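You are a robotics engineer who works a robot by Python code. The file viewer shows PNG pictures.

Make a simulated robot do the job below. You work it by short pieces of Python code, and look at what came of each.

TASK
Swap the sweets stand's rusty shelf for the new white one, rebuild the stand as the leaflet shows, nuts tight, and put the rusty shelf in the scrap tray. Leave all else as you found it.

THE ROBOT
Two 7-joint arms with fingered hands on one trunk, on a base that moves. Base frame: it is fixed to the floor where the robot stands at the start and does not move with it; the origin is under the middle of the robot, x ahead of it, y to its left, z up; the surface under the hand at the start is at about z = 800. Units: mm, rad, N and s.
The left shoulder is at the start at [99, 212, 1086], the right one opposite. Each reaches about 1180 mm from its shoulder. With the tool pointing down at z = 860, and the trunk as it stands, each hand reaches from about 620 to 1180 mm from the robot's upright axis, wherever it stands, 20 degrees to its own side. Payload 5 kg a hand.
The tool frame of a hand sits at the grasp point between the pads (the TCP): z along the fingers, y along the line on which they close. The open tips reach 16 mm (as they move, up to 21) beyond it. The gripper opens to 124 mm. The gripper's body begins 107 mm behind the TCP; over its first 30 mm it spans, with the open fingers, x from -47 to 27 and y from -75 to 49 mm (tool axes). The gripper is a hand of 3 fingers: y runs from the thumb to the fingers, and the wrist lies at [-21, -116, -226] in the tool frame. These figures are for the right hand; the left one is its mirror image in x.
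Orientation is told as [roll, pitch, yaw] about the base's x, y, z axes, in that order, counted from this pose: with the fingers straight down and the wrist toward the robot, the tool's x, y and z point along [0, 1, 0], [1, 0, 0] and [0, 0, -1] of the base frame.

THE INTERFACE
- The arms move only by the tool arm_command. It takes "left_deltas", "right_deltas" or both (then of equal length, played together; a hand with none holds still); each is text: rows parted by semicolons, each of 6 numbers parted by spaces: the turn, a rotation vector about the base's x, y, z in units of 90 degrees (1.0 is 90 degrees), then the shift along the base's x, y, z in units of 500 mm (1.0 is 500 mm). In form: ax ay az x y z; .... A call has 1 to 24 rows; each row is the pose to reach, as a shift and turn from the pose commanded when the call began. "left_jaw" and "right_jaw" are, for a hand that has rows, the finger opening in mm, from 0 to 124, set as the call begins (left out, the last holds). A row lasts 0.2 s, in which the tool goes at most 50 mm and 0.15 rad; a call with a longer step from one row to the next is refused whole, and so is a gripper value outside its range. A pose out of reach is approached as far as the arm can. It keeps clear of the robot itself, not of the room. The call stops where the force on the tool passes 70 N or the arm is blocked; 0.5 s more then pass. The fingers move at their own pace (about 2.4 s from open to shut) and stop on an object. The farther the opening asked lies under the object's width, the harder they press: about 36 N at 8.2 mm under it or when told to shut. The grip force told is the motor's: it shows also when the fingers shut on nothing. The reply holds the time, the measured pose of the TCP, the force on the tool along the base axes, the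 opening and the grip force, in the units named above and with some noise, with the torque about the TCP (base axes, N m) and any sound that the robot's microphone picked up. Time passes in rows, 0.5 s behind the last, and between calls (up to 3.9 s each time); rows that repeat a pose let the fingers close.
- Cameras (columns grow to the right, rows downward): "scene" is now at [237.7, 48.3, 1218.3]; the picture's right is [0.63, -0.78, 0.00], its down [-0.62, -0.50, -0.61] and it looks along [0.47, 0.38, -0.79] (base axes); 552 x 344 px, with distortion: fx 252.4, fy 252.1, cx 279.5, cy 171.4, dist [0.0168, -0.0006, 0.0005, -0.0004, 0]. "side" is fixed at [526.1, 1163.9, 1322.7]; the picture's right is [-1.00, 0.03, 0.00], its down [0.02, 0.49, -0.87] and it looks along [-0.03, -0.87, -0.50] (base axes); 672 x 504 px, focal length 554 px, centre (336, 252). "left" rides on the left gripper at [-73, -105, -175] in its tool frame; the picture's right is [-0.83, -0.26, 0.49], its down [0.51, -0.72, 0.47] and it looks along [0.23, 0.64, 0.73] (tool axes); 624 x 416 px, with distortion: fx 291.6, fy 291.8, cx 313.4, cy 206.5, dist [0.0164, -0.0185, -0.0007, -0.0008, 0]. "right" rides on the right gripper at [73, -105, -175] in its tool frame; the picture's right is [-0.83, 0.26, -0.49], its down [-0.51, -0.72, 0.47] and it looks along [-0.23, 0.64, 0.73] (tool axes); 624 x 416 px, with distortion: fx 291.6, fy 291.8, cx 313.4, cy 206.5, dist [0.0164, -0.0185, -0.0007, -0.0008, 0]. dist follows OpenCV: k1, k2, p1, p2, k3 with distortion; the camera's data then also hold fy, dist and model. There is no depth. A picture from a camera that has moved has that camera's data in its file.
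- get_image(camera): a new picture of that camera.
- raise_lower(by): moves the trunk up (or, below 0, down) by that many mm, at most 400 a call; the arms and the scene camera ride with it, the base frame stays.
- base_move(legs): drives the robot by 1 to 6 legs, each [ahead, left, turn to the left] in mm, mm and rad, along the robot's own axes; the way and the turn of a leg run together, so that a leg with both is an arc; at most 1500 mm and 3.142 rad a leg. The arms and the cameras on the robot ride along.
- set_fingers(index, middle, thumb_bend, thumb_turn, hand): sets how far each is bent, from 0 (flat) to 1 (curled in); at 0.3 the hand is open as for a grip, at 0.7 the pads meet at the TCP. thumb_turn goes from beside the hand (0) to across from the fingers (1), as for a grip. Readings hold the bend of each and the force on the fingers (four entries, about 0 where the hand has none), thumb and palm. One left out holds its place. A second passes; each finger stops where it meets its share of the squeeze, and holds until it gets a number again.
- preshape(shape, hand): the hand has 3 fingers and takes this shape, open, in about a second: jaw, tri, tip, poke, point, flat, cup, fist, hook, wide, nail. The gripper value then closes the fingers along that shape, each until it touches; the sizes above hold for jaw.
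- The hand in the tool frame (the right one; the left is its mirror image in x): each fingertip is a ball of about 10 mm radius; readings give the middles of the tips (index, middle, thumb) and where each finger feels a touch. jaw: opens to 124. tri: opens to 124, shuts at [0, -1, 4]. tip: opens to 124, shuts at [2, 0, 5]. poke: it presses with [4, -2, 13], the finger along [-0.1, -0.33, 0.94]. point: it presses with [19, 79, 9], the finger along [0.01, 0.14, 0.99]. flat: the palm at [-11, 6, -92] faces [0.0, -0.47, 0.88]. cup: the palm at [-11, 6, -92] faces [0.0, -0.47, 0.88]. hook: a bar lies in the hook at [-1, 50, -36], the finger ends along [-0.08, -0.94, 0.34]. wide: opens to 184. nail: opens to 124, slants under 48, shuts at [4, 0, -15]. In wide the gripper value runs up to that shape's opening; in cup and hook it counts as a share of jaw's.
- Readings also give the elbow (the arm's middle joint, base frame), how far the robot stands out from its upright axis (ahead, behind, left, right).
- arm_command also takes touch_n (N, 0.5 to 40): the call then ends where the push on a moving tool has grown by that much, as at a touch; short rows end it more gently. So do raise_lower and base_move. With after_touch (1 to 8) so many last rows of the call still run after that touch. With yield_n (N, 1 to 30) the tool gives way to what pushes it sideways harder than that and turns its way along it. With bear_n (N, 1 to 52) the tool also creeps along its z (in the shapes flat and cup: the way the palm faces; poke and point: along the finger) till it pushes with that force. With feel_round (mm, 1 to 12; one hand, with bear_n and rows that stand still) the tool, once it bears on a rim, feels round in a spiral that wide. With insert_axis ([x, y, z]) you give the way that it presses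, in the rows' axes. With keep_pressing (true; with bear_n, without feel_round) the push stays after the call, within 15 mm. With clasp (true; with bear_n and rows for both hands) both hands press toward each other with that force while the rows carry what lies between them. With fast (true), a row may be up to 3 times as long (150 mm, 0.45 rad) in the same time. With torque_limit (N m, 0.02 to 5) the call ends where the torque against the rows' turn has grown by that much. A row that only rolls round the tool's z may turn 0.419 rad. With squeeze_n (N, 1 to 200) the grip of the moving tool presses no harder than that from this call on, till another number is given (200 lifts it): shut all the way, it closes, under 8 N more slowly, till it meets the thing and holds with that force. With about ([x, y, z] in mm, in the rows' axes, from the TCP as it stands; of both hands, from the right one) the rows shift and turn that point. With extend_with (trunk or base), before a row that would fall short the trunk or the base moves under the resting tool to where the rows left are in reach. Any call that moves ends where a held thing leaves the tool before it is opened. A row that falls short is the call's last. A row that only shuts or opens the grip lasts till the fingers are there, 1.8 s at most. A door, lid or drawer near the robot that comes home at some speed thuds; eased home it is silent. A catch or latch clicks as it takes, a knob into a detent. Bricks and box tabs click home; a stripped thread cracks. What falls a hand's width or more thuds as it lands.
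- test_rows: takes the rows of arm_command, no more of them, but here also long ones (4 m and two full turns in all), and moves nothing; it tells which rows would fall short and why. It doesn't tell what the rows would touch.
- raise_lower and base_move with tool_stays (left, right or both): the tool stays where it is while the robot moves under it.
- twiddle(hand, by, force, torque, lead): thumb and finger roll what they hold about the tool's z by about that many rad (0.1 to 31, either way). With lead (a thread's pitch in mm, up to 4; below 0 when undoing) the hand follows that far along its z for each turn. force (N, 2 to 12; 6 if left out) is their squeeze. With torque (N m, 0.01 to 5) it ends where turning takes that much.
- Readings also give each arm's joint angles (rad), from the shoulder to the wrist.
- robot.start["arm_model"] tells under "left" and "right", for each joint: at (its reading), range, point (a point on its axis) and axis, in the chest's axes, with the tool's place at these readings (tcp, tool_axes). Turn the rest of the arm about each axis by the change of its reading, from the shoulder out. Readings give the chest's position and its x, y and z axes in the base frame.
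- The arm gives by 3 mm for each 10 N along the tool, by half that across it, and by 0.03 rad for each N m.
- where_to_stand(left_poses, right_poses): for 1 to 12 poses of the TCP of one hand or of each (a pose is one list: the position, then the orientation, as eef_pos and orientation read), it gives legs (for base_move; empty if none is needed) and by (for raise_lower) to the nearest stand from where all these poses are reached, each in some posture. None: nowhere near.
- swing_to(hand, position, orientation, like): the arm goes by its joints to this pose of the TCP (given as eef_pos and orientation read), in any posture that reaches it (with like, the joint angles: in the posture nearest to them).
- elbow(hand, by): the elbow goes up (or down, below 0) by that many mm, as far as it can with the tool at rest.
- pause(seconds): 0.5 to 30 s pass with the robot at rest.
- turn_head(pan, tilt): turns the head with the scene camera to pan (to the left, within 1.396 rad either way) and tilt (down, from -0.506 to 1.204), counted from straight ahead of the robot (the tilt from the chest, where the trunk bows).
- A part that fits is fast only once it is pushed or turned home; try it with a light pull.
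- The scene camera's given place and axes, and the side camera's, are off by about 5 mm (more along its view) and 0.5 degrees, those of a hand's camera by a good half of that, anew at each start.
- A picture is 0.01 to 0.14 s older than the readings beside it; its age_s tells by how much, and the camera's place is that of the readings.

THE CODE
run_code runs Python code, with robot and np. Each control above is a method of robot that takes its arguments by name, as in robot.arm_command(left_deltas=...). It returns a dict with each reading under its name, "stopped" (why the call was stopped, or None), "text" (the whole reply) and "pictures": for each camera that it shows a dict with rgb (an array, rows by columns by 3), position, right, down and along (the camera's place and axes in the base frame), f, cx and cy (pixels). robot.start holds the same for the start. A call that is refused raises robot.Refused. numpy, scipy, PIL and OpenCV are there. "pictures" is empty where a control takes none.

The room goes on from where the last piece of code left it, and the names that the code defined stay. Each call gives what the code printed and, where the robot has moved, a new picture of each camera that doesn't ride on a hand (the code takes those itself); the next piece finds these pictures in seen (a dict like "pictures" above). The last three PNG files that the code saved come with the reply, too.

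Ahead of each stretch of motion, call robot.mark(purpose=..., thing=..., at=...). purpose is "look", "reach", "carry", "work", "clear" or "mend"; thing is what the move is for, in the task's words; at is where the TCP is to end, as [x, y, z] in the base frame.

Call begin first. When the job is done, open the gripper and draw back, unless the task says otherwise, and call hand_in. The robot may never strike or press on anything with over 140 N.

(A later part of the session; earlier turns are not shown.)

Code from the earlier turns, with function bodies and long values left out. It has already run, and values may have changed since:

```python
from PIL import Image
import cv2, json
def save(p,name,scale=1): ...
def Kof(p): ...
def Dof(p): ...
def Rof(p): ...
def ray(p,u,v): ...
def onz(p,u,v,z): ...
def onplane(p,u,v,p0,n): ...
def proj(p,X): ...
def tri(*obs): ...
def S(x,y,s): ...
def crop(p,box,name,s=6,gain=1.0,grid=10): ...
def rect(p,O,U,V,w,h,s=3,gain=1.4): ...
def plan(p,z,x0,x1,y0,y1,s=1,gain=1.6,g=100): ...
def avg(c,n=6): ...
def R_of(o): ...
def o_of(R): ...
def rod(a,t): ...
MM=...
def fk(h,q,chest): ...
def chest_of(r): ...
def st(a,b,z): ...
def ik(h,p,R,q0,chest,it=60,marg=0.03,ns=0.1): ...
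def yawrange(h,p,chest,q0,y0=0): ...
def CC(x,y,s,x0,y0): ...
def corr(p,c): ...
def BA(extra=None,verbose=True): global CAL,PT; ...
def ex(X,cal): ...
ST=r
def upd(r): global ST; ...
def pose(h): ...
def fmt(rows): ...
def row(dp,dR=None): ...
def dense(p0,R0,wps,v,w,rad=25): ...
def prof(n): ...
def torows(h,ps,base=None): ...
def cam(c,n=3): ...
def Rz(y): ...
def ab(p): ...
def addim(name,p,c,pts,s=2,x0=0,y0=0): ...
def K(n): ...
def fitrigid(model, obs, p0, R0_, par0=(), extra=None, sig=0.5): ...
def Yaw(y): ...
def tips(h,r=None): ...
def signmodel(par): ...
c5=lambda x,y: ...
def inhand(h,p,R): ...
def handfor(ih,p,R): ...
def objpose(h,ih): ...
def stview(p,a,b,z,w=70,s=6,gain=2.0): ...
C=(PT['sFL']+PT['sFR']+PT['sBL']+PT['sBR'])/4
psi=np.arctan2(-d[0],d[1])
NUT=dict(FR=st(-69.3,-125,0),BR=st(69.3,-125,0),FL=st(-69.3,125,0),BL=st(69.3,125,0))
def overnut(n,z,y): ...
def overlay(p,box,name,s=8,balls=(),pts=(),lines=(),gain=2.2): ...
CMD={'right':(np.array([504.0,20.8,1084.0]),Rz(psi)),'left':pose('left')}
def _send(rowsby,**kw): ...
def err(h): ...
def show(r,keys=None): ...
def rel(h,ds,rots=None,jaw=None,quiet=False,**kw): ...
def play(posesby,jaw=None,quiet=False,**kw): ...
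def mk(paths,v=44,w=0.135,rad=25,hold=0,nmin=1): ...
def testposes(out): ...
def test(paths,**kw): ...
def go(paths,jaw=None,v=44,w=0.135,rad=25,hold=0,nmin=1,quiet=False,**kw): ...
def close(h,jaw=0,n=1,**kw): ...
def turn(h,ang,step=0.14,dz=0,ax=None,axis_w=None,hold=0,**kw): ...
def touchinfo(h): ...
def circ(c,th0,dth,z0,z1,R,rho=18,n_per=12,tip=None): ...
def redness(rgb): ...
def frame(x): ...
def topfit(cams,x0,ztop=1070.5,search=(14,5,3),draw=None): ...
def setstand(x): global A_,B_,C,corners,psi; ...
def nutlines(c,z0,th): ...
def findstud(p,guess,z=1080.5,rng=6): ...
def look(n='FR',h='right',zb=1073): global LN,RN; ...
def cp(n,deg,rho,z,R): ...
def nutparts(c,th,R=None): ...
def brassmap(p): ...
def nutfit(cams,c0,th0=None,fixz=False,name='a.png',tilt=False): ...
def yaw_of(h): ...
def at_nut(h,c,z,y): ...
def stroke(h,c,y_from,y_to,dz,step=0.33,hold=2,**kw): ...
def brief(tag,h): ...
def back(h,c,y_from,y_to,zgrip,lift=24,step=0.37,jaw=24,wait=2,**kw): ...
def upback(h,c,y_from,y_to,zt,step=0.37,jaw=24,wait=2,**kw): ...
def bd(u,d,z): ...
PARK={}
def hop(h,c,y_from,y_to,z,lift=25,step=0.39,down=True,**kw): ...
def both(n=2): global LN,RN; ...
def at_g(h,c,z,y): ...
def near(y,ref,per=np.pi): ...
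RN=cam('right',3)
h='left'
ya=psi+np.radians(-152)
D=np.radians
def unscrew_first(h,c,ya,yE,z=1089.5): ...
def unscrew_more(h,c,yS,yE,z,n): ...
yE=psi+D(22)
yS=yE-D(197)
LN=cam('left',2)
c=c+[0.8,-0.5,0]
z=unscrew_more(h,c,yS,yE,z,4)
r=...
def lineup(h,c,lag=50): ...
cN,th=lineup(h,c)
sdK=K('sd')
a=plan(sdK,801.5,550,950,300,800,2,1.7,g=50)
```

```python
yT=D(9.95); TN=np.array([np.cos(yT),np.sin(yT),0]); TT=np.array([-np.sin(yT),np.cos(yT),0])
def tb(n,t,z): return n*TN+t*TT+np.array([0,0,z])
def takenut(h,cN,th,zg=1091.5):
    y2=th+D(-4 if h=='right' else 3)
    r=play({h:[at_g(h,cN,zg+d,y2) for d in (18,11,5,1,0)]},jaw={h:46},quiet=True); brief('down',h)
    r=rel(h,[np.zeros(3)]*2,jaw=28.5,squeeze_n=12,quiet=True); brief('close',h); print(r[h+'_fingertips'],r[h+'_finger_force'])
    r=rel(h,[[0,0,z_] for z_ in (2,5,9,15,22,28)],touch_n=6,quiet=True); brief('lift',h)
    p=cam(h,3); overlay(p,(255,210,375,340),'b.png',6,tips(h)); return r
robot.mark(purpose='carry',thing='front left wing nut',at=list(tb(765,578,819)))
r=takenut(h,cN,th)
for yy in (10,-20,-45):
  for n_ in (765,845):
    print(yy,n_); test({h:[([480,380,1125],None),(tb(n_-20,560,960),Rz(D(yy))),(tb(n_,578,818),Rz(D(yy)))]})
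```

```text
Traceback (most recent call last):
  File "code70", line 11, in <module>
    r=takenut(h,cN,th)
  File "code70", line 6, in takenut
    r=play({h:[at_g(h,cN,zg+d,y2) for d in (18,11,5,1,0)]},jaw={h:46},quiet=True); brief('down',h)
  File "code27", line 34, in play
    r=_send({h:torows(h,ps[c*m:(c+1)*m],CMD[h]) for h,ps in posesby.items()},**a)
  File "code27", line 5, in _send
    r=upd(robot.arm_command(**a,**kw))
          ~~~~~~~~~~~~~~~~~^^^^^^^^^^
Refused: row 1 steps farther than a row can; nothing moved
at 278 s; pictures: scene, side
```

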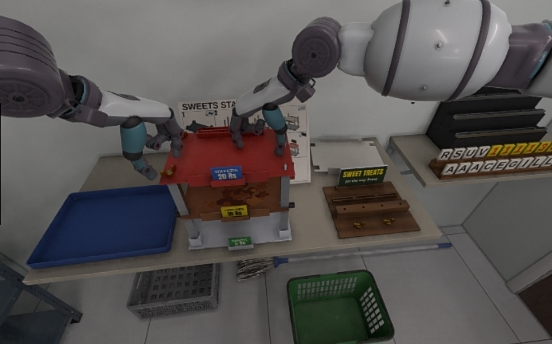

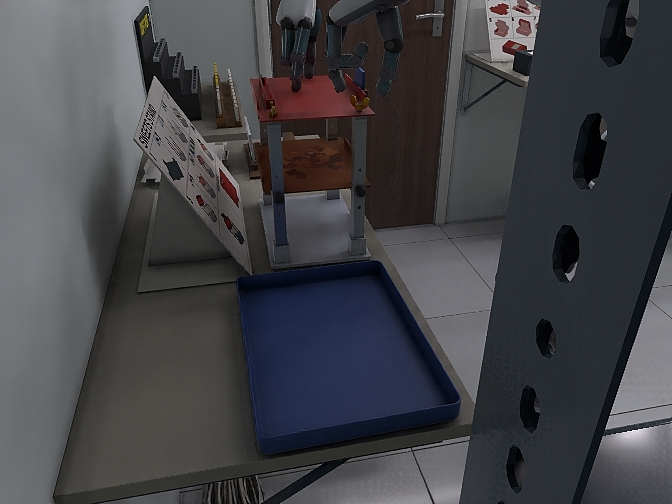

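```python
def takenut(h,cN,th,zg=1091.5):
    y2=th+D(-4 if h=='right' else 3); y1=near(yaw_of(h),y2,2*np.pi); n=int(np.ceil(abs(y2-y1)/0.13)); z0=CMD[h][0][2]
    ps=[at_g(h,cN,z0+(zg+15-z0)*t,y1+(y2-y1)*t) for t in np.arange(1,n+1)/n]
    r=play({h:ps+[at_g(h,cN,zg+d,y2) for d in (9,4,1,0)]},jaw={h:46},quiet=True); brief('down',h)
    r=rel(h,[np.zeros(3)]*2,jaw=28.5,squeeze_n=12,quiet=True); brief('close',h); print(r[h+'_fingertips'],r[h+'_finger_force'])
    r=rel(h,[[0,0,z_] for z_ in (2,5,9,15,22,28)],touch_n=6,quiet=True); brief('lift',h)
    p=cam(h,3); overlay(p,(255,210,375,340),'b.png',6,tips(h)); return r
r=takenut(h,cN,th)
for yy in (10,-20,-45):
  for n_ in (765,845):
    print(yy,n_); test({h:[([480,380,1125],None),(tb(n_-20,560,960),Rz(D(yy))),(tb(n_,578,818),Rz(D(yy)))]})
```

```text
down t 279.1 stop None z 1091.9 err [-0.1  0.5  0.4] F [0.2, -1.0, -0.6] Mz 0.01 w 46.9 touch None ff [0.1 0.  0.1] []
close t 280.8 stop None z 1092.2 err [-0.3  0.6  0.7] F [-0.5, 0.53, 0.1] Mz 0.0 w 31.7 touch [[-0.7, 18.6, 4.3], None, [-1.7, -18.0, 3.0]] ff [ 9.3  0.  10.5] []
[[-1.8, 24.9, 5.6], [11.7, -4.7, -65.7], [-0.6, -26.1, 3.0]] 11.6
lift t 282.8 stop None z 1120.5 err [-0.2  1.4  1. ] F [-0.6, 0.4, 0.1] Mz 0.0 w 31.7 touch [[-1.0, 18.2, 3.9], None, [-0.9, -17.5, 2.9]] ff [9.7 0.  9.7] []
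10 765
['every row is in reach']
10 845
['left hand would fall short: row 16, 17 (row 16: joint 1, 2 at its end (1 is at the shoulder); short by 27.0 mm and 0.0 rad; another posture of the arm reaches the last pose; with extend_with the robot looks for a place from which the rows are in reach)']
-20 765
['left hand would fall short: row 15, 16 (row 15: joint 1, 5 at its end (1 is at the shoulder); short by 19.0 mm and 0.0 rad; another posture of the arm reaches the last pose; with extend_with the robot looks for a place from which the rows are in reach)']
-20 845
['left hand would fall short: row 14, 15, 16, 17 (row 14: joint 1, 2, 5 at its end (1 is at the shoulder); short by 32.0 mm and 0.0 rad; the last pose is in reach with the trunk moved by -100.0 mm; with extend_with the robot looks for a place from which the rows are in reach)']
-45 765
['left hand would fall short: row 13, 14, 15, 16 (row 13: joint 1, 5 at its end (1 is at the shoulder); short by 9.0 mm and 0.0 rad; the last pose is in reach with the trunk moved by -50.0 mm; with extend_with the robot looks for a place from which the rows are in reach)']
-45 845
['left hand would fall short: row 12, 13, 14, 15, 16, 17 (row 12: joint 1, 2, 5 at its end (1 is at the shoulder); short by 7.0 mm and 0.0 rad; the last pose is in reach with the trunk moved by -350.0 mm; with extend_with the robot looks for a place from which the rows are in reach)']
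at 283 s; pictures: scene, side, b.png
```

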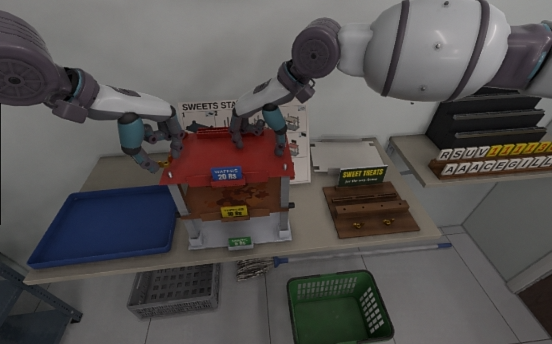

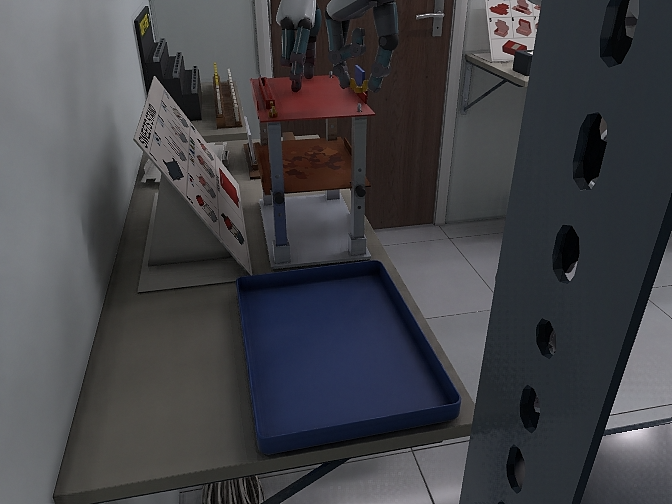

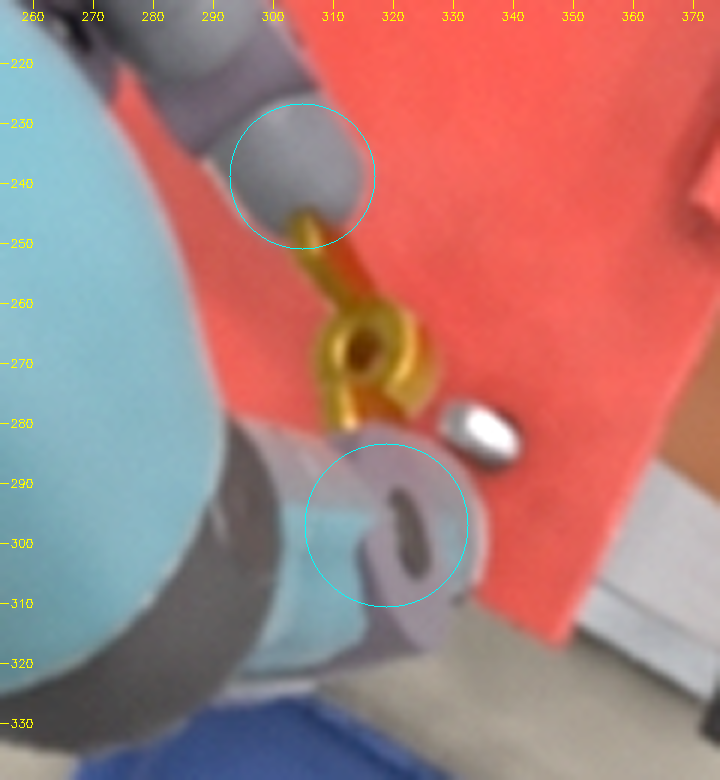

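```python
print(ST['left_joint angles'],ST['left_elbow'])
for yy,n_,t_ in ((10,762,588),(25,762,588),(40,770,580),(40,835,575),(55,835,570),(10,810,390),(10,762,550)):
    print(yy,n_,t_,end=' '); test({h:[([480,380,1125],None),(tb(n_-20,t_-20,960),Rz(D(yy))),(tb(n_,t_,814),Rz(D(yy)))]})
```

```text
[-0.412, 2.189, 0.778, 2.168, 1.6, -0.628, 0.408] [40.9, 621.7, 1473.3]
10 762 588 ['every row is in reach']
25 762 588 ['every row is in reach']
40 770 580 ['every row is in reach']
40 835 575 ['left hand would fall short: row 17 (row 17: joint 1, 2 at its end (1 is at the shoulder); short by 16.0 mm and 0.0 rad; another posture of the arm reaches the last pose; with extend_with the robot looks for a place from which the rows are in reach)']
55 835 570 ['left hand would fall short: row 18, 19 (row 18: joint 1, 2 at its end (1 is at the shoulder); short by 18.0 mm and 0.0 rad; another posture of the arm reaches the last pose; with extend_with the robot looks for a place from which the rows are in reach)']
10 810 390 ['every row is in reach']
10 762 550 ['every row is in reach']
at 283 s; pictures: scene, side
```

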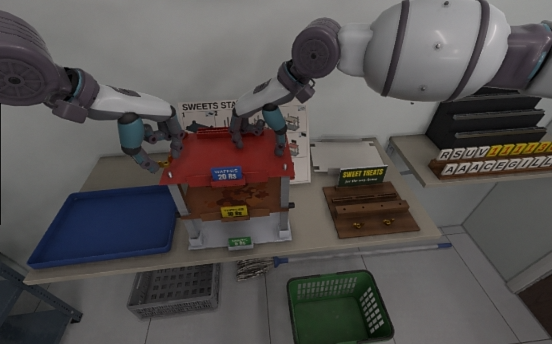

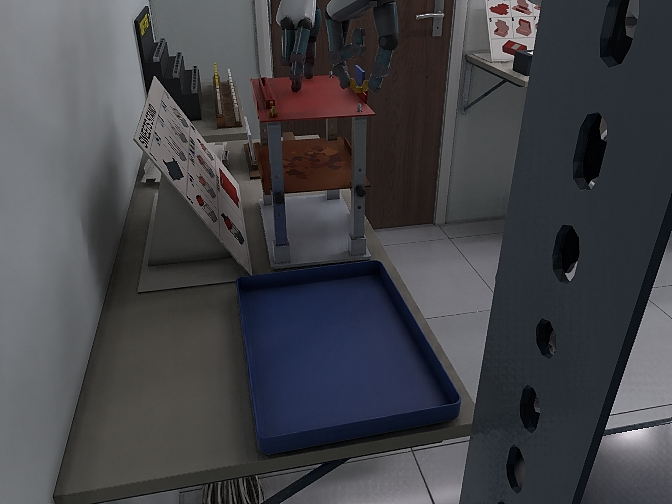

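```python
Rt=Rz(yT)
r=go({h:[([480,380,1125],None),(tb(745,560,960),Rt),(tb(768,590,835),Rt)]},rad=40); touchinfo(h)
r=rel(h,[[0,0,-z] for z in (4,8,11,13,15,17,19,21)],touch_n=2,quiet=True); brief('down',h)
LN=cam('left',3); overlay(LN,(0,0,624,416),'a.png',2,tips('left'),gain=1.5)
```

```text
t 286.5 stopped: None
left pos [655.4, 712.7, 834.1] ori [-0.004, -0.004, 0.174] err [ 0.9 -1.1 -0.9] [-0.003 -0.005  0.   ] F [-0.1, -0.2, -0.8] M [0.01, 0.01, 0.0] w 31.6 gf 11.7 q [-1.176, 2.316, 0.888, 0.941, 2.084, -0.393, -0.091]
[[-1.8, 24.9, 5.6], [11.8, -3.6, -70.2], [-0.6, -26.1, 3.0]] [[-1.3, 17.9, 5.3], None, [-0.4, -17.0, 3.3]] [9.5, 0.0, 0.1, 0.0, 9.5, 0.1]
down t 288.8 stop stopped in row 8 (left hand): the force on the tool changed by as much as was asked; the commanded pose now lies on the row's line, as far along as the tool got z 817.2 err [ 0.1 -0.1  0.3] F [0.5, -1.0, 1.0] Mz 0.01 w 32.7 touch [[-1.2, 17.9, 4.2], None, [-1.3, -18.6, 3.7]] ff [10.7  0.  10.3] []
at 289 s; pictures: scene, side, a.png
```

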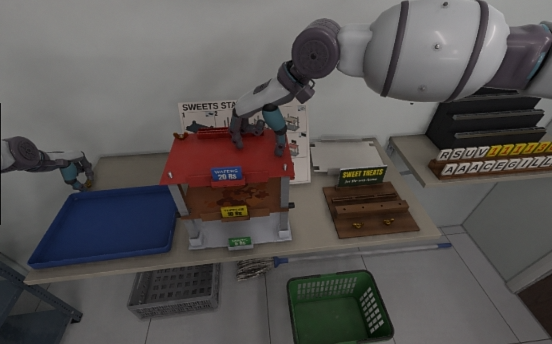

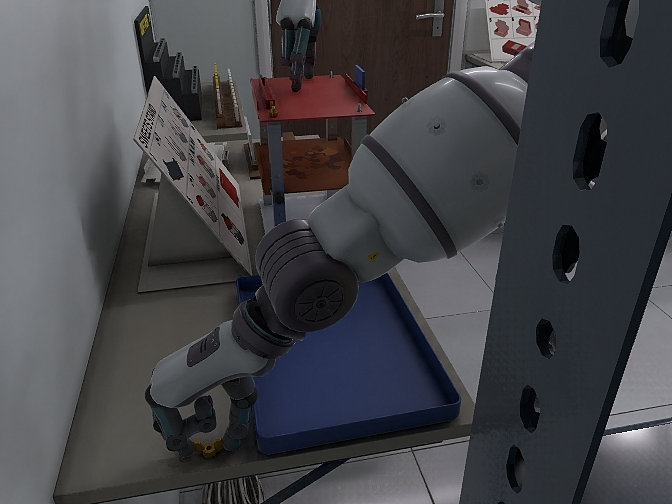

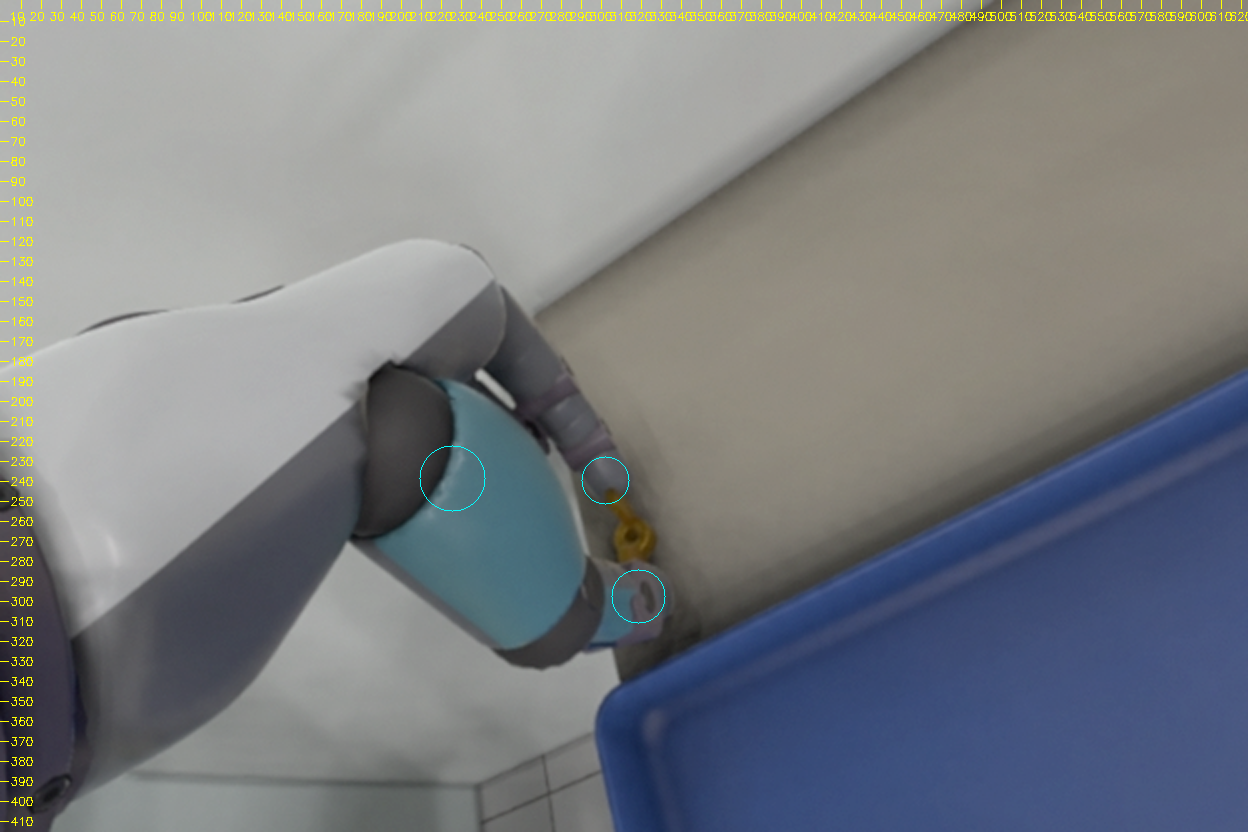

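```python
robot.mark(purpose='clear',thing='front left wing nut',at=list(tb(768,590,850)))
r=rel(h,[[0,0,0.5]]*2+[[0,0,8],[0,0,22]],jaw=48,quiet=True)
LN=cam('left',3); PARK['FL']=nutfit([LN],tb(768,590,800),yT,fixz=True,name='b.png')
RN=cam('right',3); x=topfit([RN],[C[0],C[1],psi]); setstand(x); q,sc=findstud(RN,st(69.3,125,0)); print(ab(q),sc)
c=st(69.3,125,0); NUT['BL']=c; ya=psi+D(-152); p0=CMD[h][0]
robot.mark(purpose='reach',thing='back left wing nut',at=list(c+[0,0,1090]))
path={h:[(p0+[-25,-35,120],Rz(yT-.3)),([590,470,1120],Rz(-1.3)),(c+[0,30,1135],Rz(ya+.2)),at_nut(h,c,1115,ya)]}
test(path)
r=go(path,jaw={h:22},rad=35,hold=2)
both(3)
for p in (LN,RN):
    q,sc=findstud(p,c); print(ab(q),sc,(pose(h)[1].T@(q-pose(h)[0])).round(1))
overlay(LN,(250,210,380,340),'a.png',6,tips('left'),pts=[c+[0,0,1080.5]])
testposes({h:[at_nut(h,c,1090,psi+np.radians(y)) for y in list(np.linspace(-152,22,10))+list(np.linspace(22,-175,10))]})
```

```text
nut [654.9 712.7 800. ] ab [200.5 534.4 800. ] wing deg rel stand 0.3 score -3.35 
top fit [539.1 154.8] 8.72 n 58 med res 0.41 sd [0.17 0.22 0.08]
[ 68.4 122.6   0. ] 0.65
['left hand would fall short: row 20, 21, 22 (row 20: joint 2 at its end (1 is at the shoulder); short by 11.0 mm and 0.07 rad; another posture of the arm reaches the last pose; with extend_with the robot looks for a place from which the rows are in reach)']
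t 295.9 stopped: None
left pos [588.1, 320.5, 1132.2] ori [0.002, 0.005, -2.281] err [-2.2 32.2 17.2] [ 0.002 -0.005  0.22 ] F [0.2, -0.4, 0.1] M [0.0, 0.05, -0.01] w 19.2 gf 0.0 q [-1.101, 2.562, 1.566, 1.145, 2.241, -1.827, -1.813]
['left hand out of reach, approached as far as the arm can: row 20 (row 20: joint 2 at its end (1 is at the shoulder); short by 11.0 mm and 0.07 rad)']
[ 71.8 124.9   0. ] 0.56 [  20.5   27.5 1132.1]
[ 69.  123.3   0. ] 0.66 [  19.9   30.6 1132.1]
['left hand would fall short: row 20 (row 20: joint 2 at its end (1 is at the shoulder); short by 2.0 mm and 0.384 rad; another posture of the arm reaches the last pose; with extend_with the robot looks for a place from which the rows are in reach)']
at 296 s; pictures: scene, side, b.png, a.png
```

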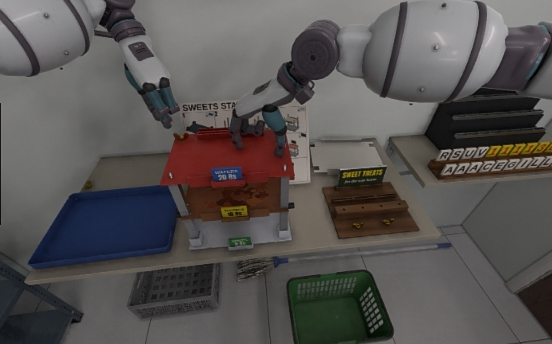

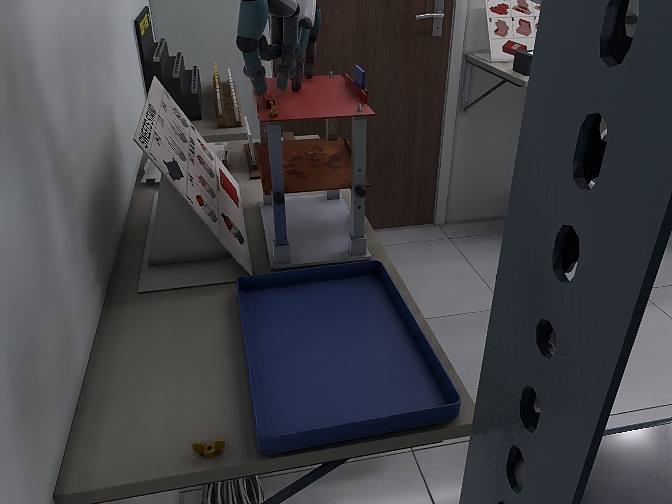

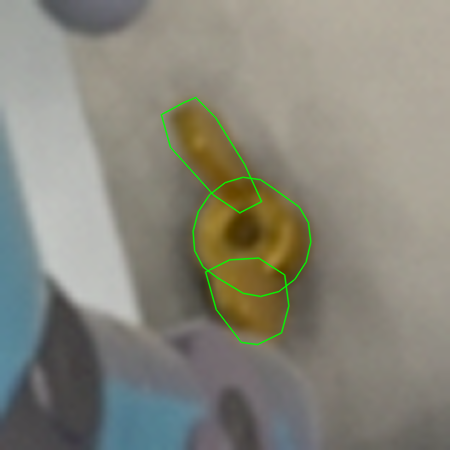

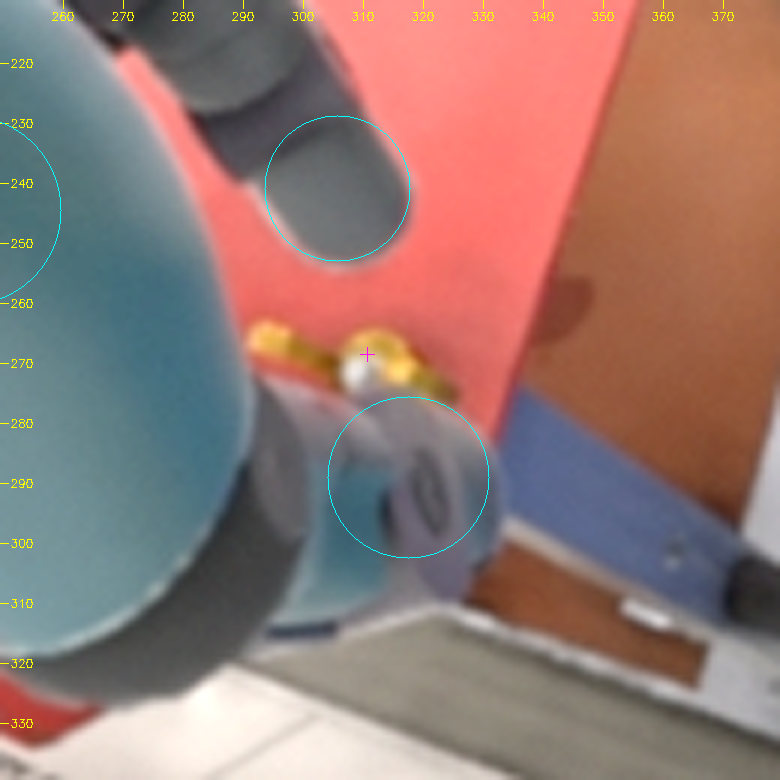

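```python
import re
def cmdtips(h):
    t=robot.test_rows(**{h+'_deltas':'0 0 0 0 0 0'})['text']; l=[x for x in t.split('\n') if 'fingertips at' in x and x.startswith(h)][0]
    return np.array(json.loads(l[l.index('[['):]))
for hh in ('left','right'):
    for k in range(2): print(hh,(cmdtips(hh)-tips(hh)).round(1).tolist())
CMD['left']=pose('left')
for lo,hi in ((-152,38),(-160,32),(-168,25)):
    print(lo,hi,end=' '); testposes({h:[at_nut(h,c,1120,psi+D(-140)),at_nut(h,c,1090,psi+D(-145))]+[at_nut(h,c,1090,psi+D(y)) for y in np.linspace(-145,hi,10)]+[at_nut(h,c,1116,psi+D(y)) for y in np.linspace(hi,lo,10)]+[at_nut(h,c,1090,psi+D(lo))]})
```

```text
left [[0.5, 1.7, -2.3], [2.2, 1.4, -1.3], [1.8, 0.6, -1.6]]
left [[0.5, 1.7, -2.3], [2.2, 1.4, -1.3], [1.8, 0.6, -1.6]]
right [[1.0, -1.7, -10.1], [1.1, -1.6, -10.2], [0.8, -1.3, -9.3]]
right [[1.0, -1.7, -10.1], [1.1, -1.6, -10.2], [0.8, -1.3, -9.3]]
-152 38 ['left hand would fall short: row 1, 2, 3, 4, 22, 23 (row 1: joint 2 at its end (1 is at the shoulder); short by 33.0 mm and 0.017 rad; another posture of the arm reaches the last pose; with extend_with the robot looks for a place from which the rows are in reach)']
-160 32 ['left hand would fall short: row 1, 2, 3, 4, 21, 22, 23 (row 1: joint 2 at its end (1 is at the shoulder); short by 33.0 mm and 0.017 rad; another posture of the arm reaches the last pose; with extend_with the robot looks for a place from which the rows are in reach)']
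-168 25 ['left hand would fall short: row 1, 2, 3, 4, 21, 22, 23 (row 1: joint 2 at its end (1 is at the shoulder); short by 33.0 mm and 0.017 rad; another posture of the arm reaches the last pose; with extend_with the robot looks for a place from which the rows are in reach)']
at 296 s; pictures: scene, side
```

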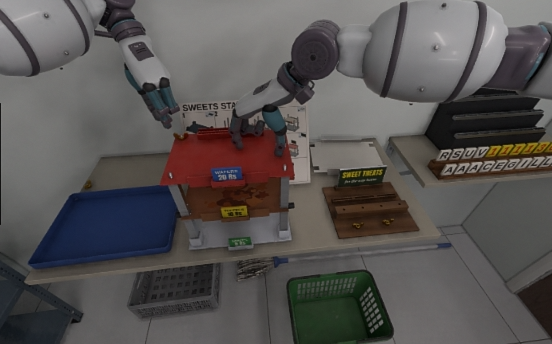

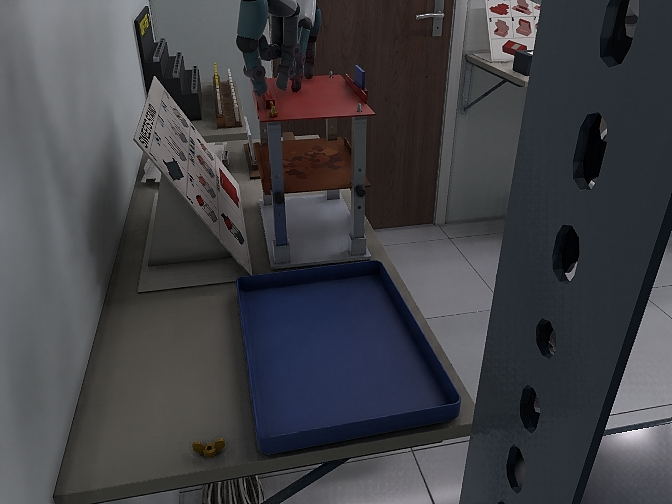

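```python
def getcmd(h):
    d=(cmdtips(h)-tips(h)).mean(0); return pose(h)[0]+d
CMD['left']=(getcmd('left'),pose('left')[1])
ch=chest_of(ST); qL=np.array(ST['left_joint angles']); print(fk('left',qL,ch)[0],ST['left_eef_pos'],ST['left_elbow'],ch[0])
rng=np.random.default_rng(0)
def sols(h,p,R,n=40,ch=None):
    ch=ch or chest_of(ST); out=[]; m=MM[h]['rng']
    for i in range(n):
        q,ep,er,pts=ik(h,p,R,m[:,0]+(m[:,1]-m[:,0])*rng.random(7),ch,60,ns=0.02)
        if ep<1 and er<.01: out.append((np.min(np.minimum(q-m[:,0],m[:,1]-q)),q,pts[3]))
    return sorted(out,key=lambda t:-t[0])
for y in (-110,-130,-150,-175):
    s=sols('left',*at_nut('left',c,1100,psi+D(y)),50); print(y)
    for br in (0,1):
        for mg,q,e in [t for t in s if (t[1][1]>1.57)==br and abs(t[1][4])<2.87 and t[1][5]<0][:2]: print('  ',round(mg,2),q.round(2),e.round(-1))
```

```text
[ 588.14412487  320.60508632 1130.82862193] [588.1, 320.5, 1132.2] [255.7, 516.1, 1327.5] [ -84.6   -4.5 1298.3]
-110
   0.49 [ 1.9   0.68 -1.4   1.33  2.12 -1.52 -1.3 ] [ 220.  550. 1280.]
   0.46 [ 1.86  0.67 -1.34  1.33  2.08 -1.55 -1.29] [ 220.  550. 1260.]
   0.07 [-0.88  2.5   1.13  1.33  2.53 -1.3  -1.52] [ 220.  540. 1400.]
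   0.06 [-0.87  2.5   1.11  1.33  2.54 -1.29 -1.52] [ 220.  540. 1400.]
-130
   0.42 [ 2.16  0.57 -1.87  1.21  2.44 -1.57 -1.76] [ 250.  520. 1370.]
   0.38 [ 2.08  0.59 -1.71  1.21  2.33 -1.62 -1.7 ] [ 250.  520. 1340.]
-150
   0.1 [ 1.96  0.51 -1.5   1.13  2.15 -1.91 -1.92] [ 280.  490. 1300.]
   0.07 [ 1.92  0.5  -1.42  1.13  2.1  -1.94 -1.9 ] [ 280.  490. 1280.]
-175
   0.03 [ 2.12  0.42 -1.81  1.1   2.21 -1.98 -2.38] [ 300.  460. 1350.]
at 296 s; pictures: scene, side
```

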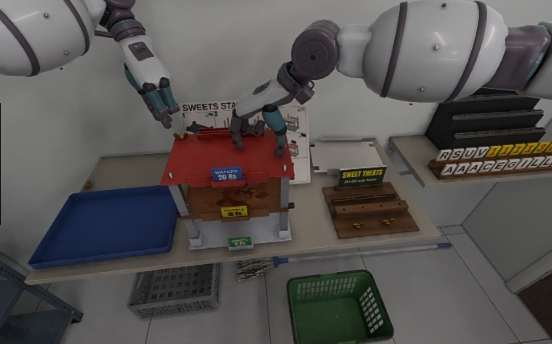

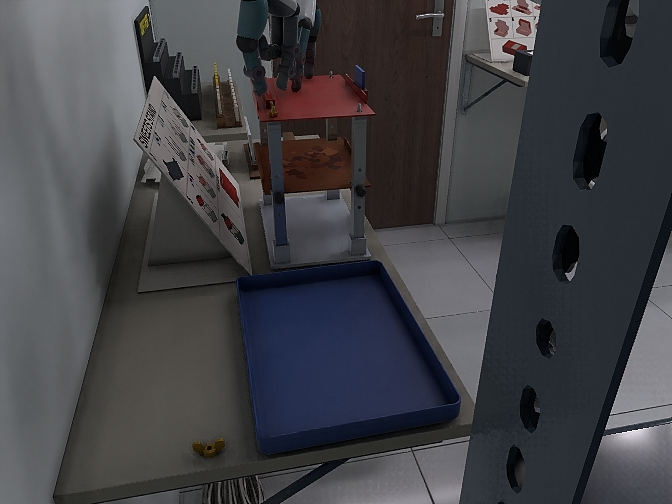

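```python
qT=np.array([2.08,0.59,-1.71,1.21,2.33,-1.62,-1.7])
for t in np.linspace(0,1,7):
    p,R,pts,_=fk('left',qL+(qT-qL)*t,ch); print(round(t,2),p.round(-1),pts[3].round(-1))
bx,by,bh=ST['robot x, y, heading']
def chest_at(dx,dy,dh,dz=0):
    Y=Yaw(dh); b=np.array([bx,by,0]); return (b+[dx,dy,dz]+Y@(ch[0]-b),Y@ch[1])
qR=np.array(ST['right_joint angles'])
def margin(h,c,ys,q0,chs):
    q=q0.copy(); worst=9; bad=[]
    for y in ys:
        q,ep,er,pts=ik(h,*at_nut(h,c,1105,psi+D(y)),q,chs,40,marg=0.0,ns=0.3); m=MM[h]['rng']
        if ep>1 or er>.01: bad.append(y)
        worst=min(worst,np.min(np.minimum(q-m[:,0],m[:,1]-q)))
    return round(worst,2),bad
for cand in ((0,0,0),(0,0,-.2),(0,0,-.3),(40,-80,0),(40,-140,0),(30,-60,-.15),(40,-60,-.25)):
    chs=chest_at(*cand)
    print(cand,'BL',margin('left',st(69,125,0),[-100,-50,0,25,-50,-100,-130,-150,-170],qL,chs),'FL',margin('left',st(-69,125,0),[-100,-50,0,25,-50,-100,-130,-150,-170],qL,chs),
      'BR',margin('right',st(69,-125,0),[70,20,-25,70,120,150,170],qR,chs),'FR',margin('right',st(-69,-125,0),[70,20,-25,70,120,150,170],qR,chs))
```

```text
0.0 [ 590.  320. 1130.] [ 250.  520. 1330.]
0.17 [ 480.  630. 1270.] [  80.  610. 1460.]
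0.33 [ 280.  820. 1260.] [-100.  660. 1430.]
0.5 [ 210.  830. 1090.] [-170.  680. 1290.]
0.67 [340. 680. 960.] [ -80.  670. 1170.]
0.83 [510. 460. 990.] [ 110.  620. 1180.]
1.0 [ 590.  290. 1100.] [ 250.  520. 1340.]
(0, 0, 0) BL (np.float64(0.0), [-150, -170]) FL (np.float64(0.06), []) BR (np.float64(0.07), []) FR (np.float64(0.22), [])
(0, 0, -0.2) BL (np.float64(0.11), []) FL (np.float64(0.13), []) BR (np.float64(0.01), []) FR (np.float64(0.19), [])
(0, 0, -0.3) BL (np.float64(0.21), []) FL (np.float64(0.08), []) BR (np.float64(0.0), []) FR (np.float64(0.17), [])
(40, -80, 0) BL (np.float64(0.0), []) FL (np.float64(0.17), []) BR (np.float64(0.12), []) FR (np.float64(0.23), [])
(40, -140, 0) BL (np.float64(0.02), []) FL (np.float64(0.21), []) BR (np.float64(0.1), []) FR (np.float64(0.27), [])
(30, -60, -0.15) BL (np.float64(0.15), []) FL (np.float64(0.1), []) BR (np.float64(0.06), []) FR (np.float64(0.24), [])
(40, -60, -0.25) BL (np.float64(0.21), []) FL (np.float64(0.03), []) BR (np.float64(0.05), []) FR (np.float64(0.23), [])
at 296 s; pictures: none, as the robot has not moved
```

```python
CMD['right']=(getcmd('right'),pose('right')[1]); print(CMD['right'][0])
robot.mark(purpose='reach',thing='back left wing nut',at=list(c+[0,0,1090]))
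r=rel('right',[[0,0,10],[0,0,22]],quiet=True); show(r,['right'])
r=upd(robot.base_move(legs=[[22,-63,-0.16]],tool_stays='both')); show(r); print(r['robot x, y, heading'])
for hh in ('left','right'): CMD[hh]=(getcmd(hh),pose(hh)[1])
ya=psi+D(-150)
testposes({h:[at_nut(h,c,1120,psi+D(-140)),at_nut(h,c,1090,ya)]+[at_nut(h,c,1090,psi+D(y)) for y in np.linspace(-150,25,10)]+[at_nut(h,c,1116,psi+D(y)) for y in np.linspace(25,-170,10)]+[at_nut(h,c,1090,psi+D(-170))]})
```

```text
[ 546.35626081   84.55826437 1075.90091468]
t 296.8 stopped: None
right pos [546.5, 84.7, 1099.7] ori [-0.002, 0.0, 1.345] err [0.1 0.1 1.8] [-0.005  0.001 -0.   ] F [-0.4, 0.7, -0.6] M [0.01, -0.01, 0.0] w 81.2 gf 0.2 q [2.089, 0.803, -1.665, 1.911, 1.688, -0.895, -0.052]
t 299.2 stopped: None
left pos [589.2, 322.2, 1130.7] ori [0.002, 0.004, -2.284] err [-0.4  0.5  0.2] [-0.001  0.001 -0.003] F [0.3, -0.9, -0.1] M [-0.02, 0.01, -0.03] w 19.2 gf 0.1 q [-1.065, 2.213, 1.546, 1.333, 2.244, -1.84, -1.81]
right pos [547.0, 85.3, 1098.7] ori [0.002, -0.004, 1.347] err [0.6 0.7 0.8] [-0.     0.004  0.002] F [-0.3, 0.5, -0.1] M [0.04, 0.02, 0.02] w 81.2 gf 0.0 q [2.107, 0.496, -1.662, 1.833, 1.667, -0.866, 0.031]
[-89.6, -71.2, 0.048]
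['every row is in reach']
at 299 s; pictures: scene, side
```

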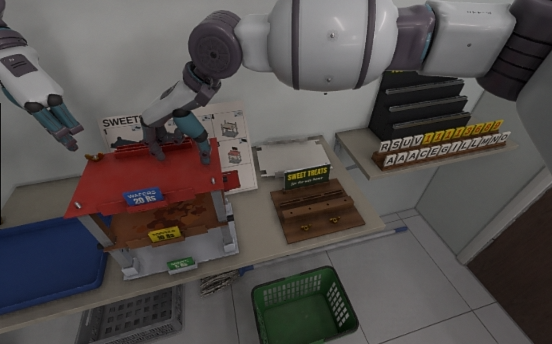

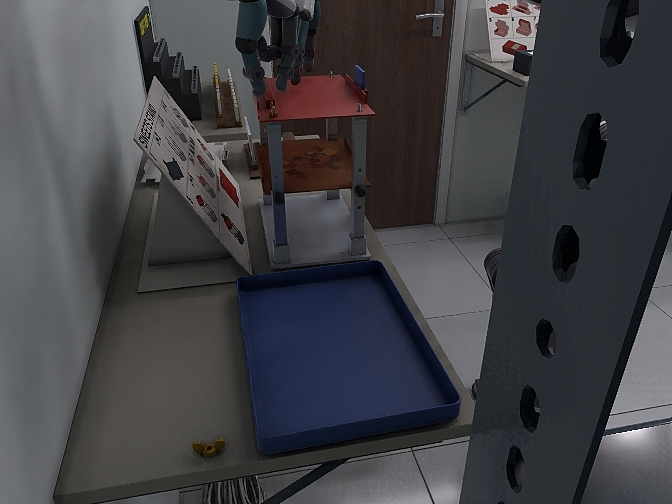

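```python
r=rel('right',[[0,0,-5],[0,0,-10]]+[[0,0,-10]]*4,bear_n=20,keep_pressing=True)
r=go({h:[at_nut(h,c,1126,ya),at_nut(h,c,1115,ya)]},rad=10,hold=1,v=25)
both(3); x=topfit([RN],[C[0],C[1],psi]); topfit([LN],x); setstand(x)
for p in (LN,RN):
    q,sc=findstud(p,st(69.3,125,0)); print(q,ab(q),sc,(pose(h)[1].T@(q-pose(h)[0])).round(1))
sN=cam('scene',3)
print('static check',[(n,(proj(sN,PT[n])[0]).round(1)) for n in ('bFL','bFR','lTR','lBR','wFR')])
overlay(LN,(250,210,380,340),'a.png',6,tips('left'),pts=[c+[0,0,1080.5]])
overlay(sN,(200,90,400,260),'b.png',5,pts=[PT[n] for n in ('bFL','bFR','bBL','lTR','lBR','wFR','wFL')],gain=1.5)
```

```text
t 300.6 stopped: None
right pos [546.6, 86.3, 1086.9] ori [0.002, -0.006, 1.347] err [-0. -0.  6.] [0. 0. 0.] F [-0.3, 0.1, 19.9] M [-0.07, 0.1, 0.03] w 79.5 gf 0.0 q [2.084, 0.494, -1.665, 1.831, 1.644, -0.857, 0.031]
t 301.6 stopped: None
left pos [591.7, 288.8, 1114.0] ori [0.003, 0.003, -2.463] err [ 1.4  0.5 -1. ] [-0.    -0.004  0.003] F [-0.3, -0.1, -0.4] M [-0.01, 0.01, -0.05] w 19.2 gf 0.0 q [-0.983, 2.281, 1.389, 1.344, 2.286, -1.831, -1.958]
top fit [537.9 154.3] 8.47 n 60 med res 0.44 sd [0.18 0.23 0.08]
top fit [541.5 154.7] 8.76 n 27 med res 0.28 sd [0.95 0.25 0.35]
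[590.77161946 289.09634118   0.        ] [ 72.2 125.6   0. ] 0.71 [  -4.2    3.9 1114. ]
[588.52161946 287.59634118   0.        ] [ 69.7 124.4   0. ] 0.67 [  -4.4    6.6 1114. ]
static check [('bFL', array([287. , 243.2])), ('bFR', array([365.1, 222.9])), ('lTR', array([242.3,  99.1])), ('lBR', array([257.1, 187.4])), ('wFR', array([332.3, 167.7]))]
at 302 s; pictures: scene, side, a.png, b.png
```

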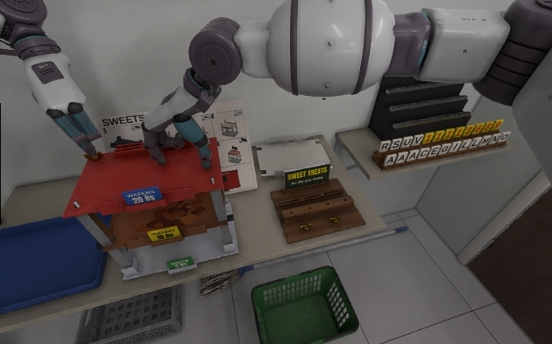

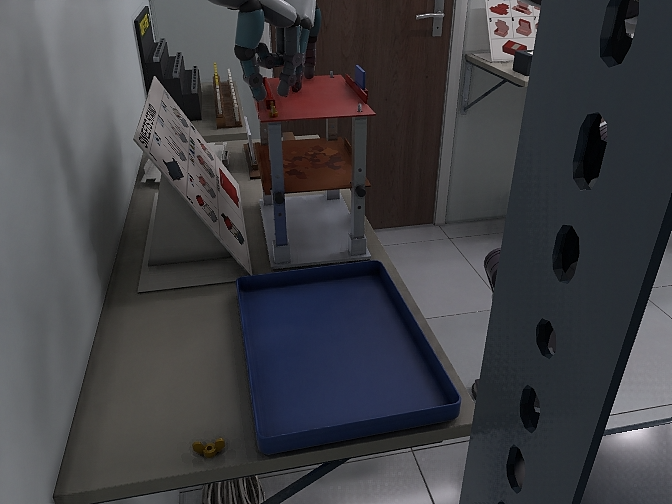

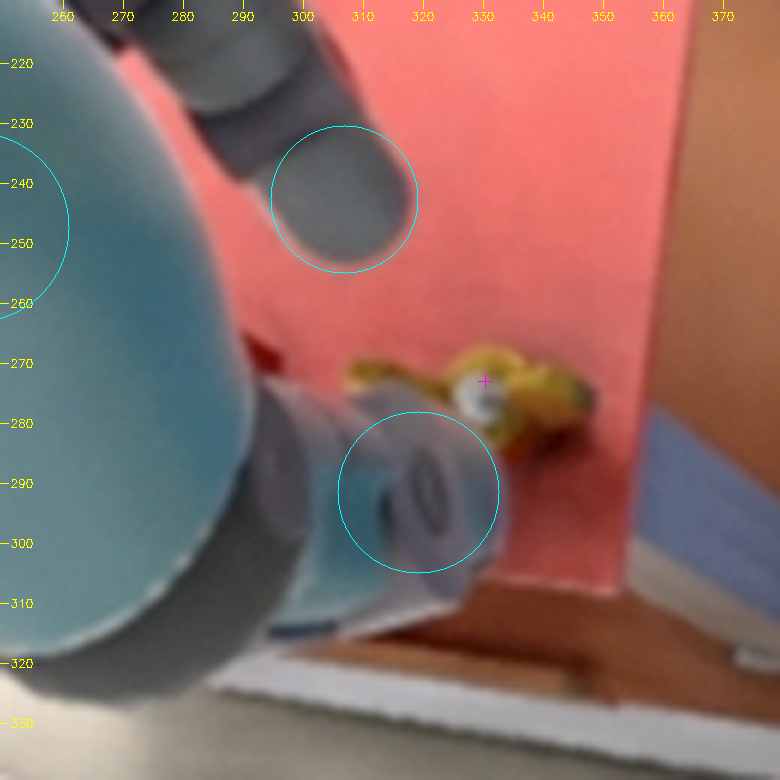

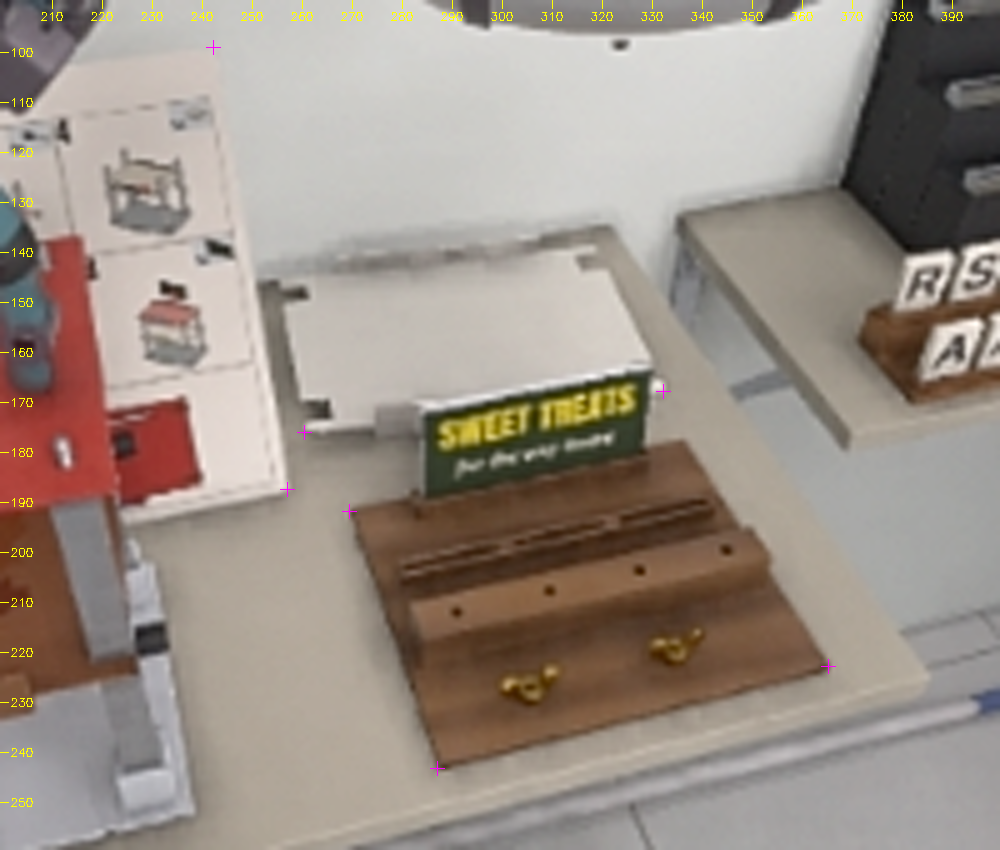

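```python
c=np.array([589.0,287.7,0]); NUT['BL']=c; yE=psi+D(25); yS=psi+D(-170)
robot.mark(purpose='work',thing='back left wing nut',at=list(c+[0,0,1090]))
r=unscrew_first(h,c,ya,yE)
z=None
if not r['stopped']: z=unscrew_more(h,c,yS,yE,1089.5,3)
both(); overlay(LN,(250,210,380,340),'b.png',5,tips('left')); topfit([RN],[C[0],C[1],psi])
```

```text
down t 303.4 stop None z 1089.3 err [ 0.2 -0.5 -0.2] F [-0.4, -0.2, -0.4] Mz -0.03 w 19.2 touch None ff [0.1 0.1 0. ] []
break t 305.4 stop None z 1090.1 err [0.6 0.1 0.6] F [0.9, -0.3, -0.1] Mz -0.07 w 26.0 touch [[4.6, 14.3, 4.2], None, [-7.8, -15.5, 1.8]] ff [0.8 0.  1.7] []
turn t 308.4 stop None z 1090.8 err [ 0.6 -0.4  1. ] F [1.2, -1.6, 0.8] Mz -0.1 w 18.5 touch [[4.1, 14.5, 4.5], None, [-6.7, -13.2, 2.5]] ff [2.  0.  0.7] []
turn 0 t 315.2 stop None z 1088.8 err [-0.4  0.8 -1.2] F [1.0, -0.4, 0.7] Mz -0.02 w 18.5 touch [[5.3, 15.3, 5.3], None, [-8.4, -12.6, 2.4]] ff [1.7 0.  0.8] []
turn 1 t 322.2 stop None z 1091.1 err [-0.8  0.4  0.6] F [0.7, -1.5, -0.5] Mz -0.06 w 20.1 touch [[4.0, 13.8, 5.1], None, [-7.3, -12.9, 3.0]] ff [1.8 0.  0.8] []
turn 2 t 329.1 stop None z 1090.9 err [ 0.8 -0.8 -0.1] F [0.6, -0.6, -0.4] Mz -0.04 w 17.9 touch [[4.9, 15.0, 5.2], None, [-9.0, -13.3, 3.1]] ff [1.7 0.1 0.8] []
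top fit [537.6 155.2] 8.55 n 56 med res 0.28 sd [0.17 0.21 0.08]
at 329 s; pictures: scene, side, b.png
```

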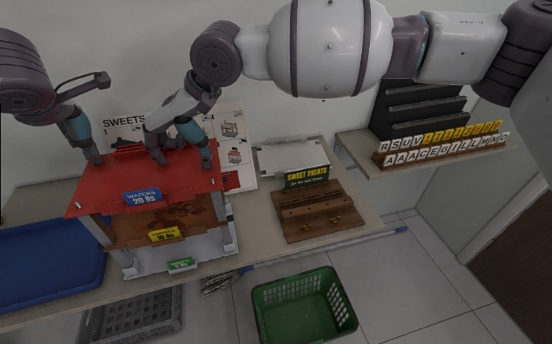

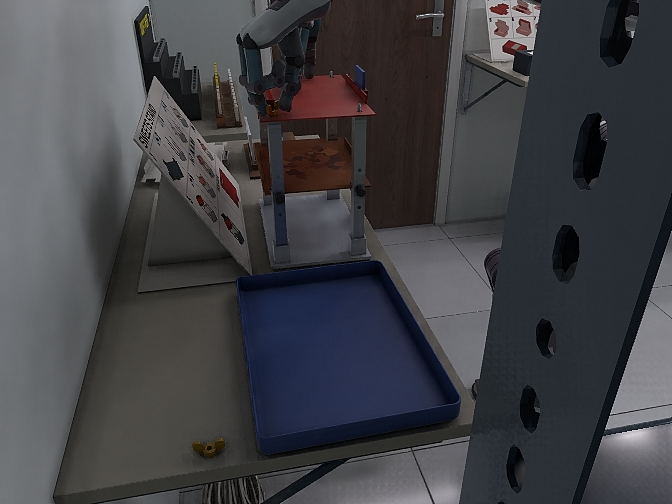

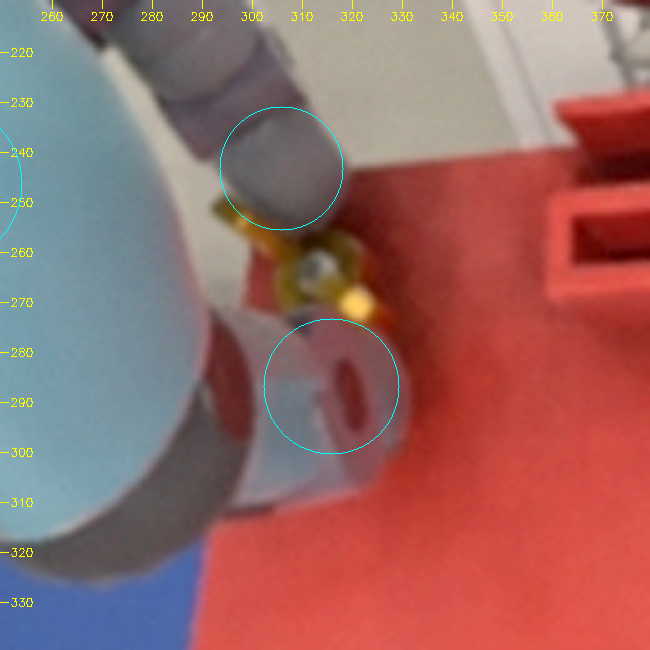

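```python
z=unscrew_more(h,c,yS,yE,z,4)
if z:
    r=hop(h,c,yE,yS,z,jaw={h:26}); brief('hop',h)
    r=stroke(h,c,yS,yS+D(105),0.2,step=0.25,hold=0,torque_limit=0.3,jaw={h:21}); brief('last',h)
both(); overlay(LN,(250,210,380,340),'b.png',5,tips('left')); print(np.degrees(yaw_of(h)-psi))
if not r.get('left_touch'): cN,th=lineup(h,c,42)
```

```text
turn 0 t 336.3 stop None z 1089.7 err [-0.6  1.5 -1.8] F [0.5, -1.5, -1.5] Mz -0.03 w 21.2 touch [[5.3, 15.4, 4.8], None, [-9.0, -12.6, 3.7]] ff [1.7 0.  0.5] []
turn 1 t 343.2 stop None z 1091.5 err [-0.3 -1.1 -0.5] F [-0.5, -1.0, 0.0] Mz -0.09 w 16.8 touch [[4.6, 15.3, 5.8], None, [-6.9, -12.7, 3.4]] ff [2.1 0.1 0.7] []
turn 2 t 350.3 stop None z 1092.6 err [ 0.9 -0.5  0.1] F [0.3, -0.5, 1.4] Mz -0.03 w 20.8 touch [[6.0, 15.3, 5.0], None, [-8.3, -14.0, 3.3]] ff [1.4 0.  0.9] []
turn 3 t 357.4 stop None z 1092.2 err [ 0.3  0.3 -0.8] F [1.3, -1.5, 0.6] Mz -0.07 w 20.3 touch [[5.4, 14.2, 5.1], None, [-8.0, -14.8, 2.8]] ff [1.7 0.1 0.8] []
hop t 361.1 stop None z 1091.5 err [-1.1 -0.4 -1.5] F [0.0, 0.5, -0.2] Mz -0.03 w 26.9 touch None ff [0.1 0.  0. ] []
last t 363.4 stop None z 1092.7 err [ 0.9  0.1 -0.5] F [0.0, -1.0, -0.2] Mz 0.04 w 18.6 touch None ff [0.1 0.  0. ] []
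-65.00000000000003
up t 365.4 stop None z 1113.0 err [0.4 0.2 0. ] F [0.1, -0.4, 0.7] Mz 0.0 w 48.4 touch None ff [0. 0. 0.] []
nut [ 590.7  288.8 1074.3] ab [  72.   125.3 1074.3] wing deg rel stand 151.9 score -3.4 
nut in tool [-0.4  1.9 38.7] -5.075819401238083 [[0.2, 35.0, 4.7], [13.1, -4.1, -57.6], [0.6, -35.9, 4.0]]
at 365 s; pictures: scene, side, b.png, a.png
```

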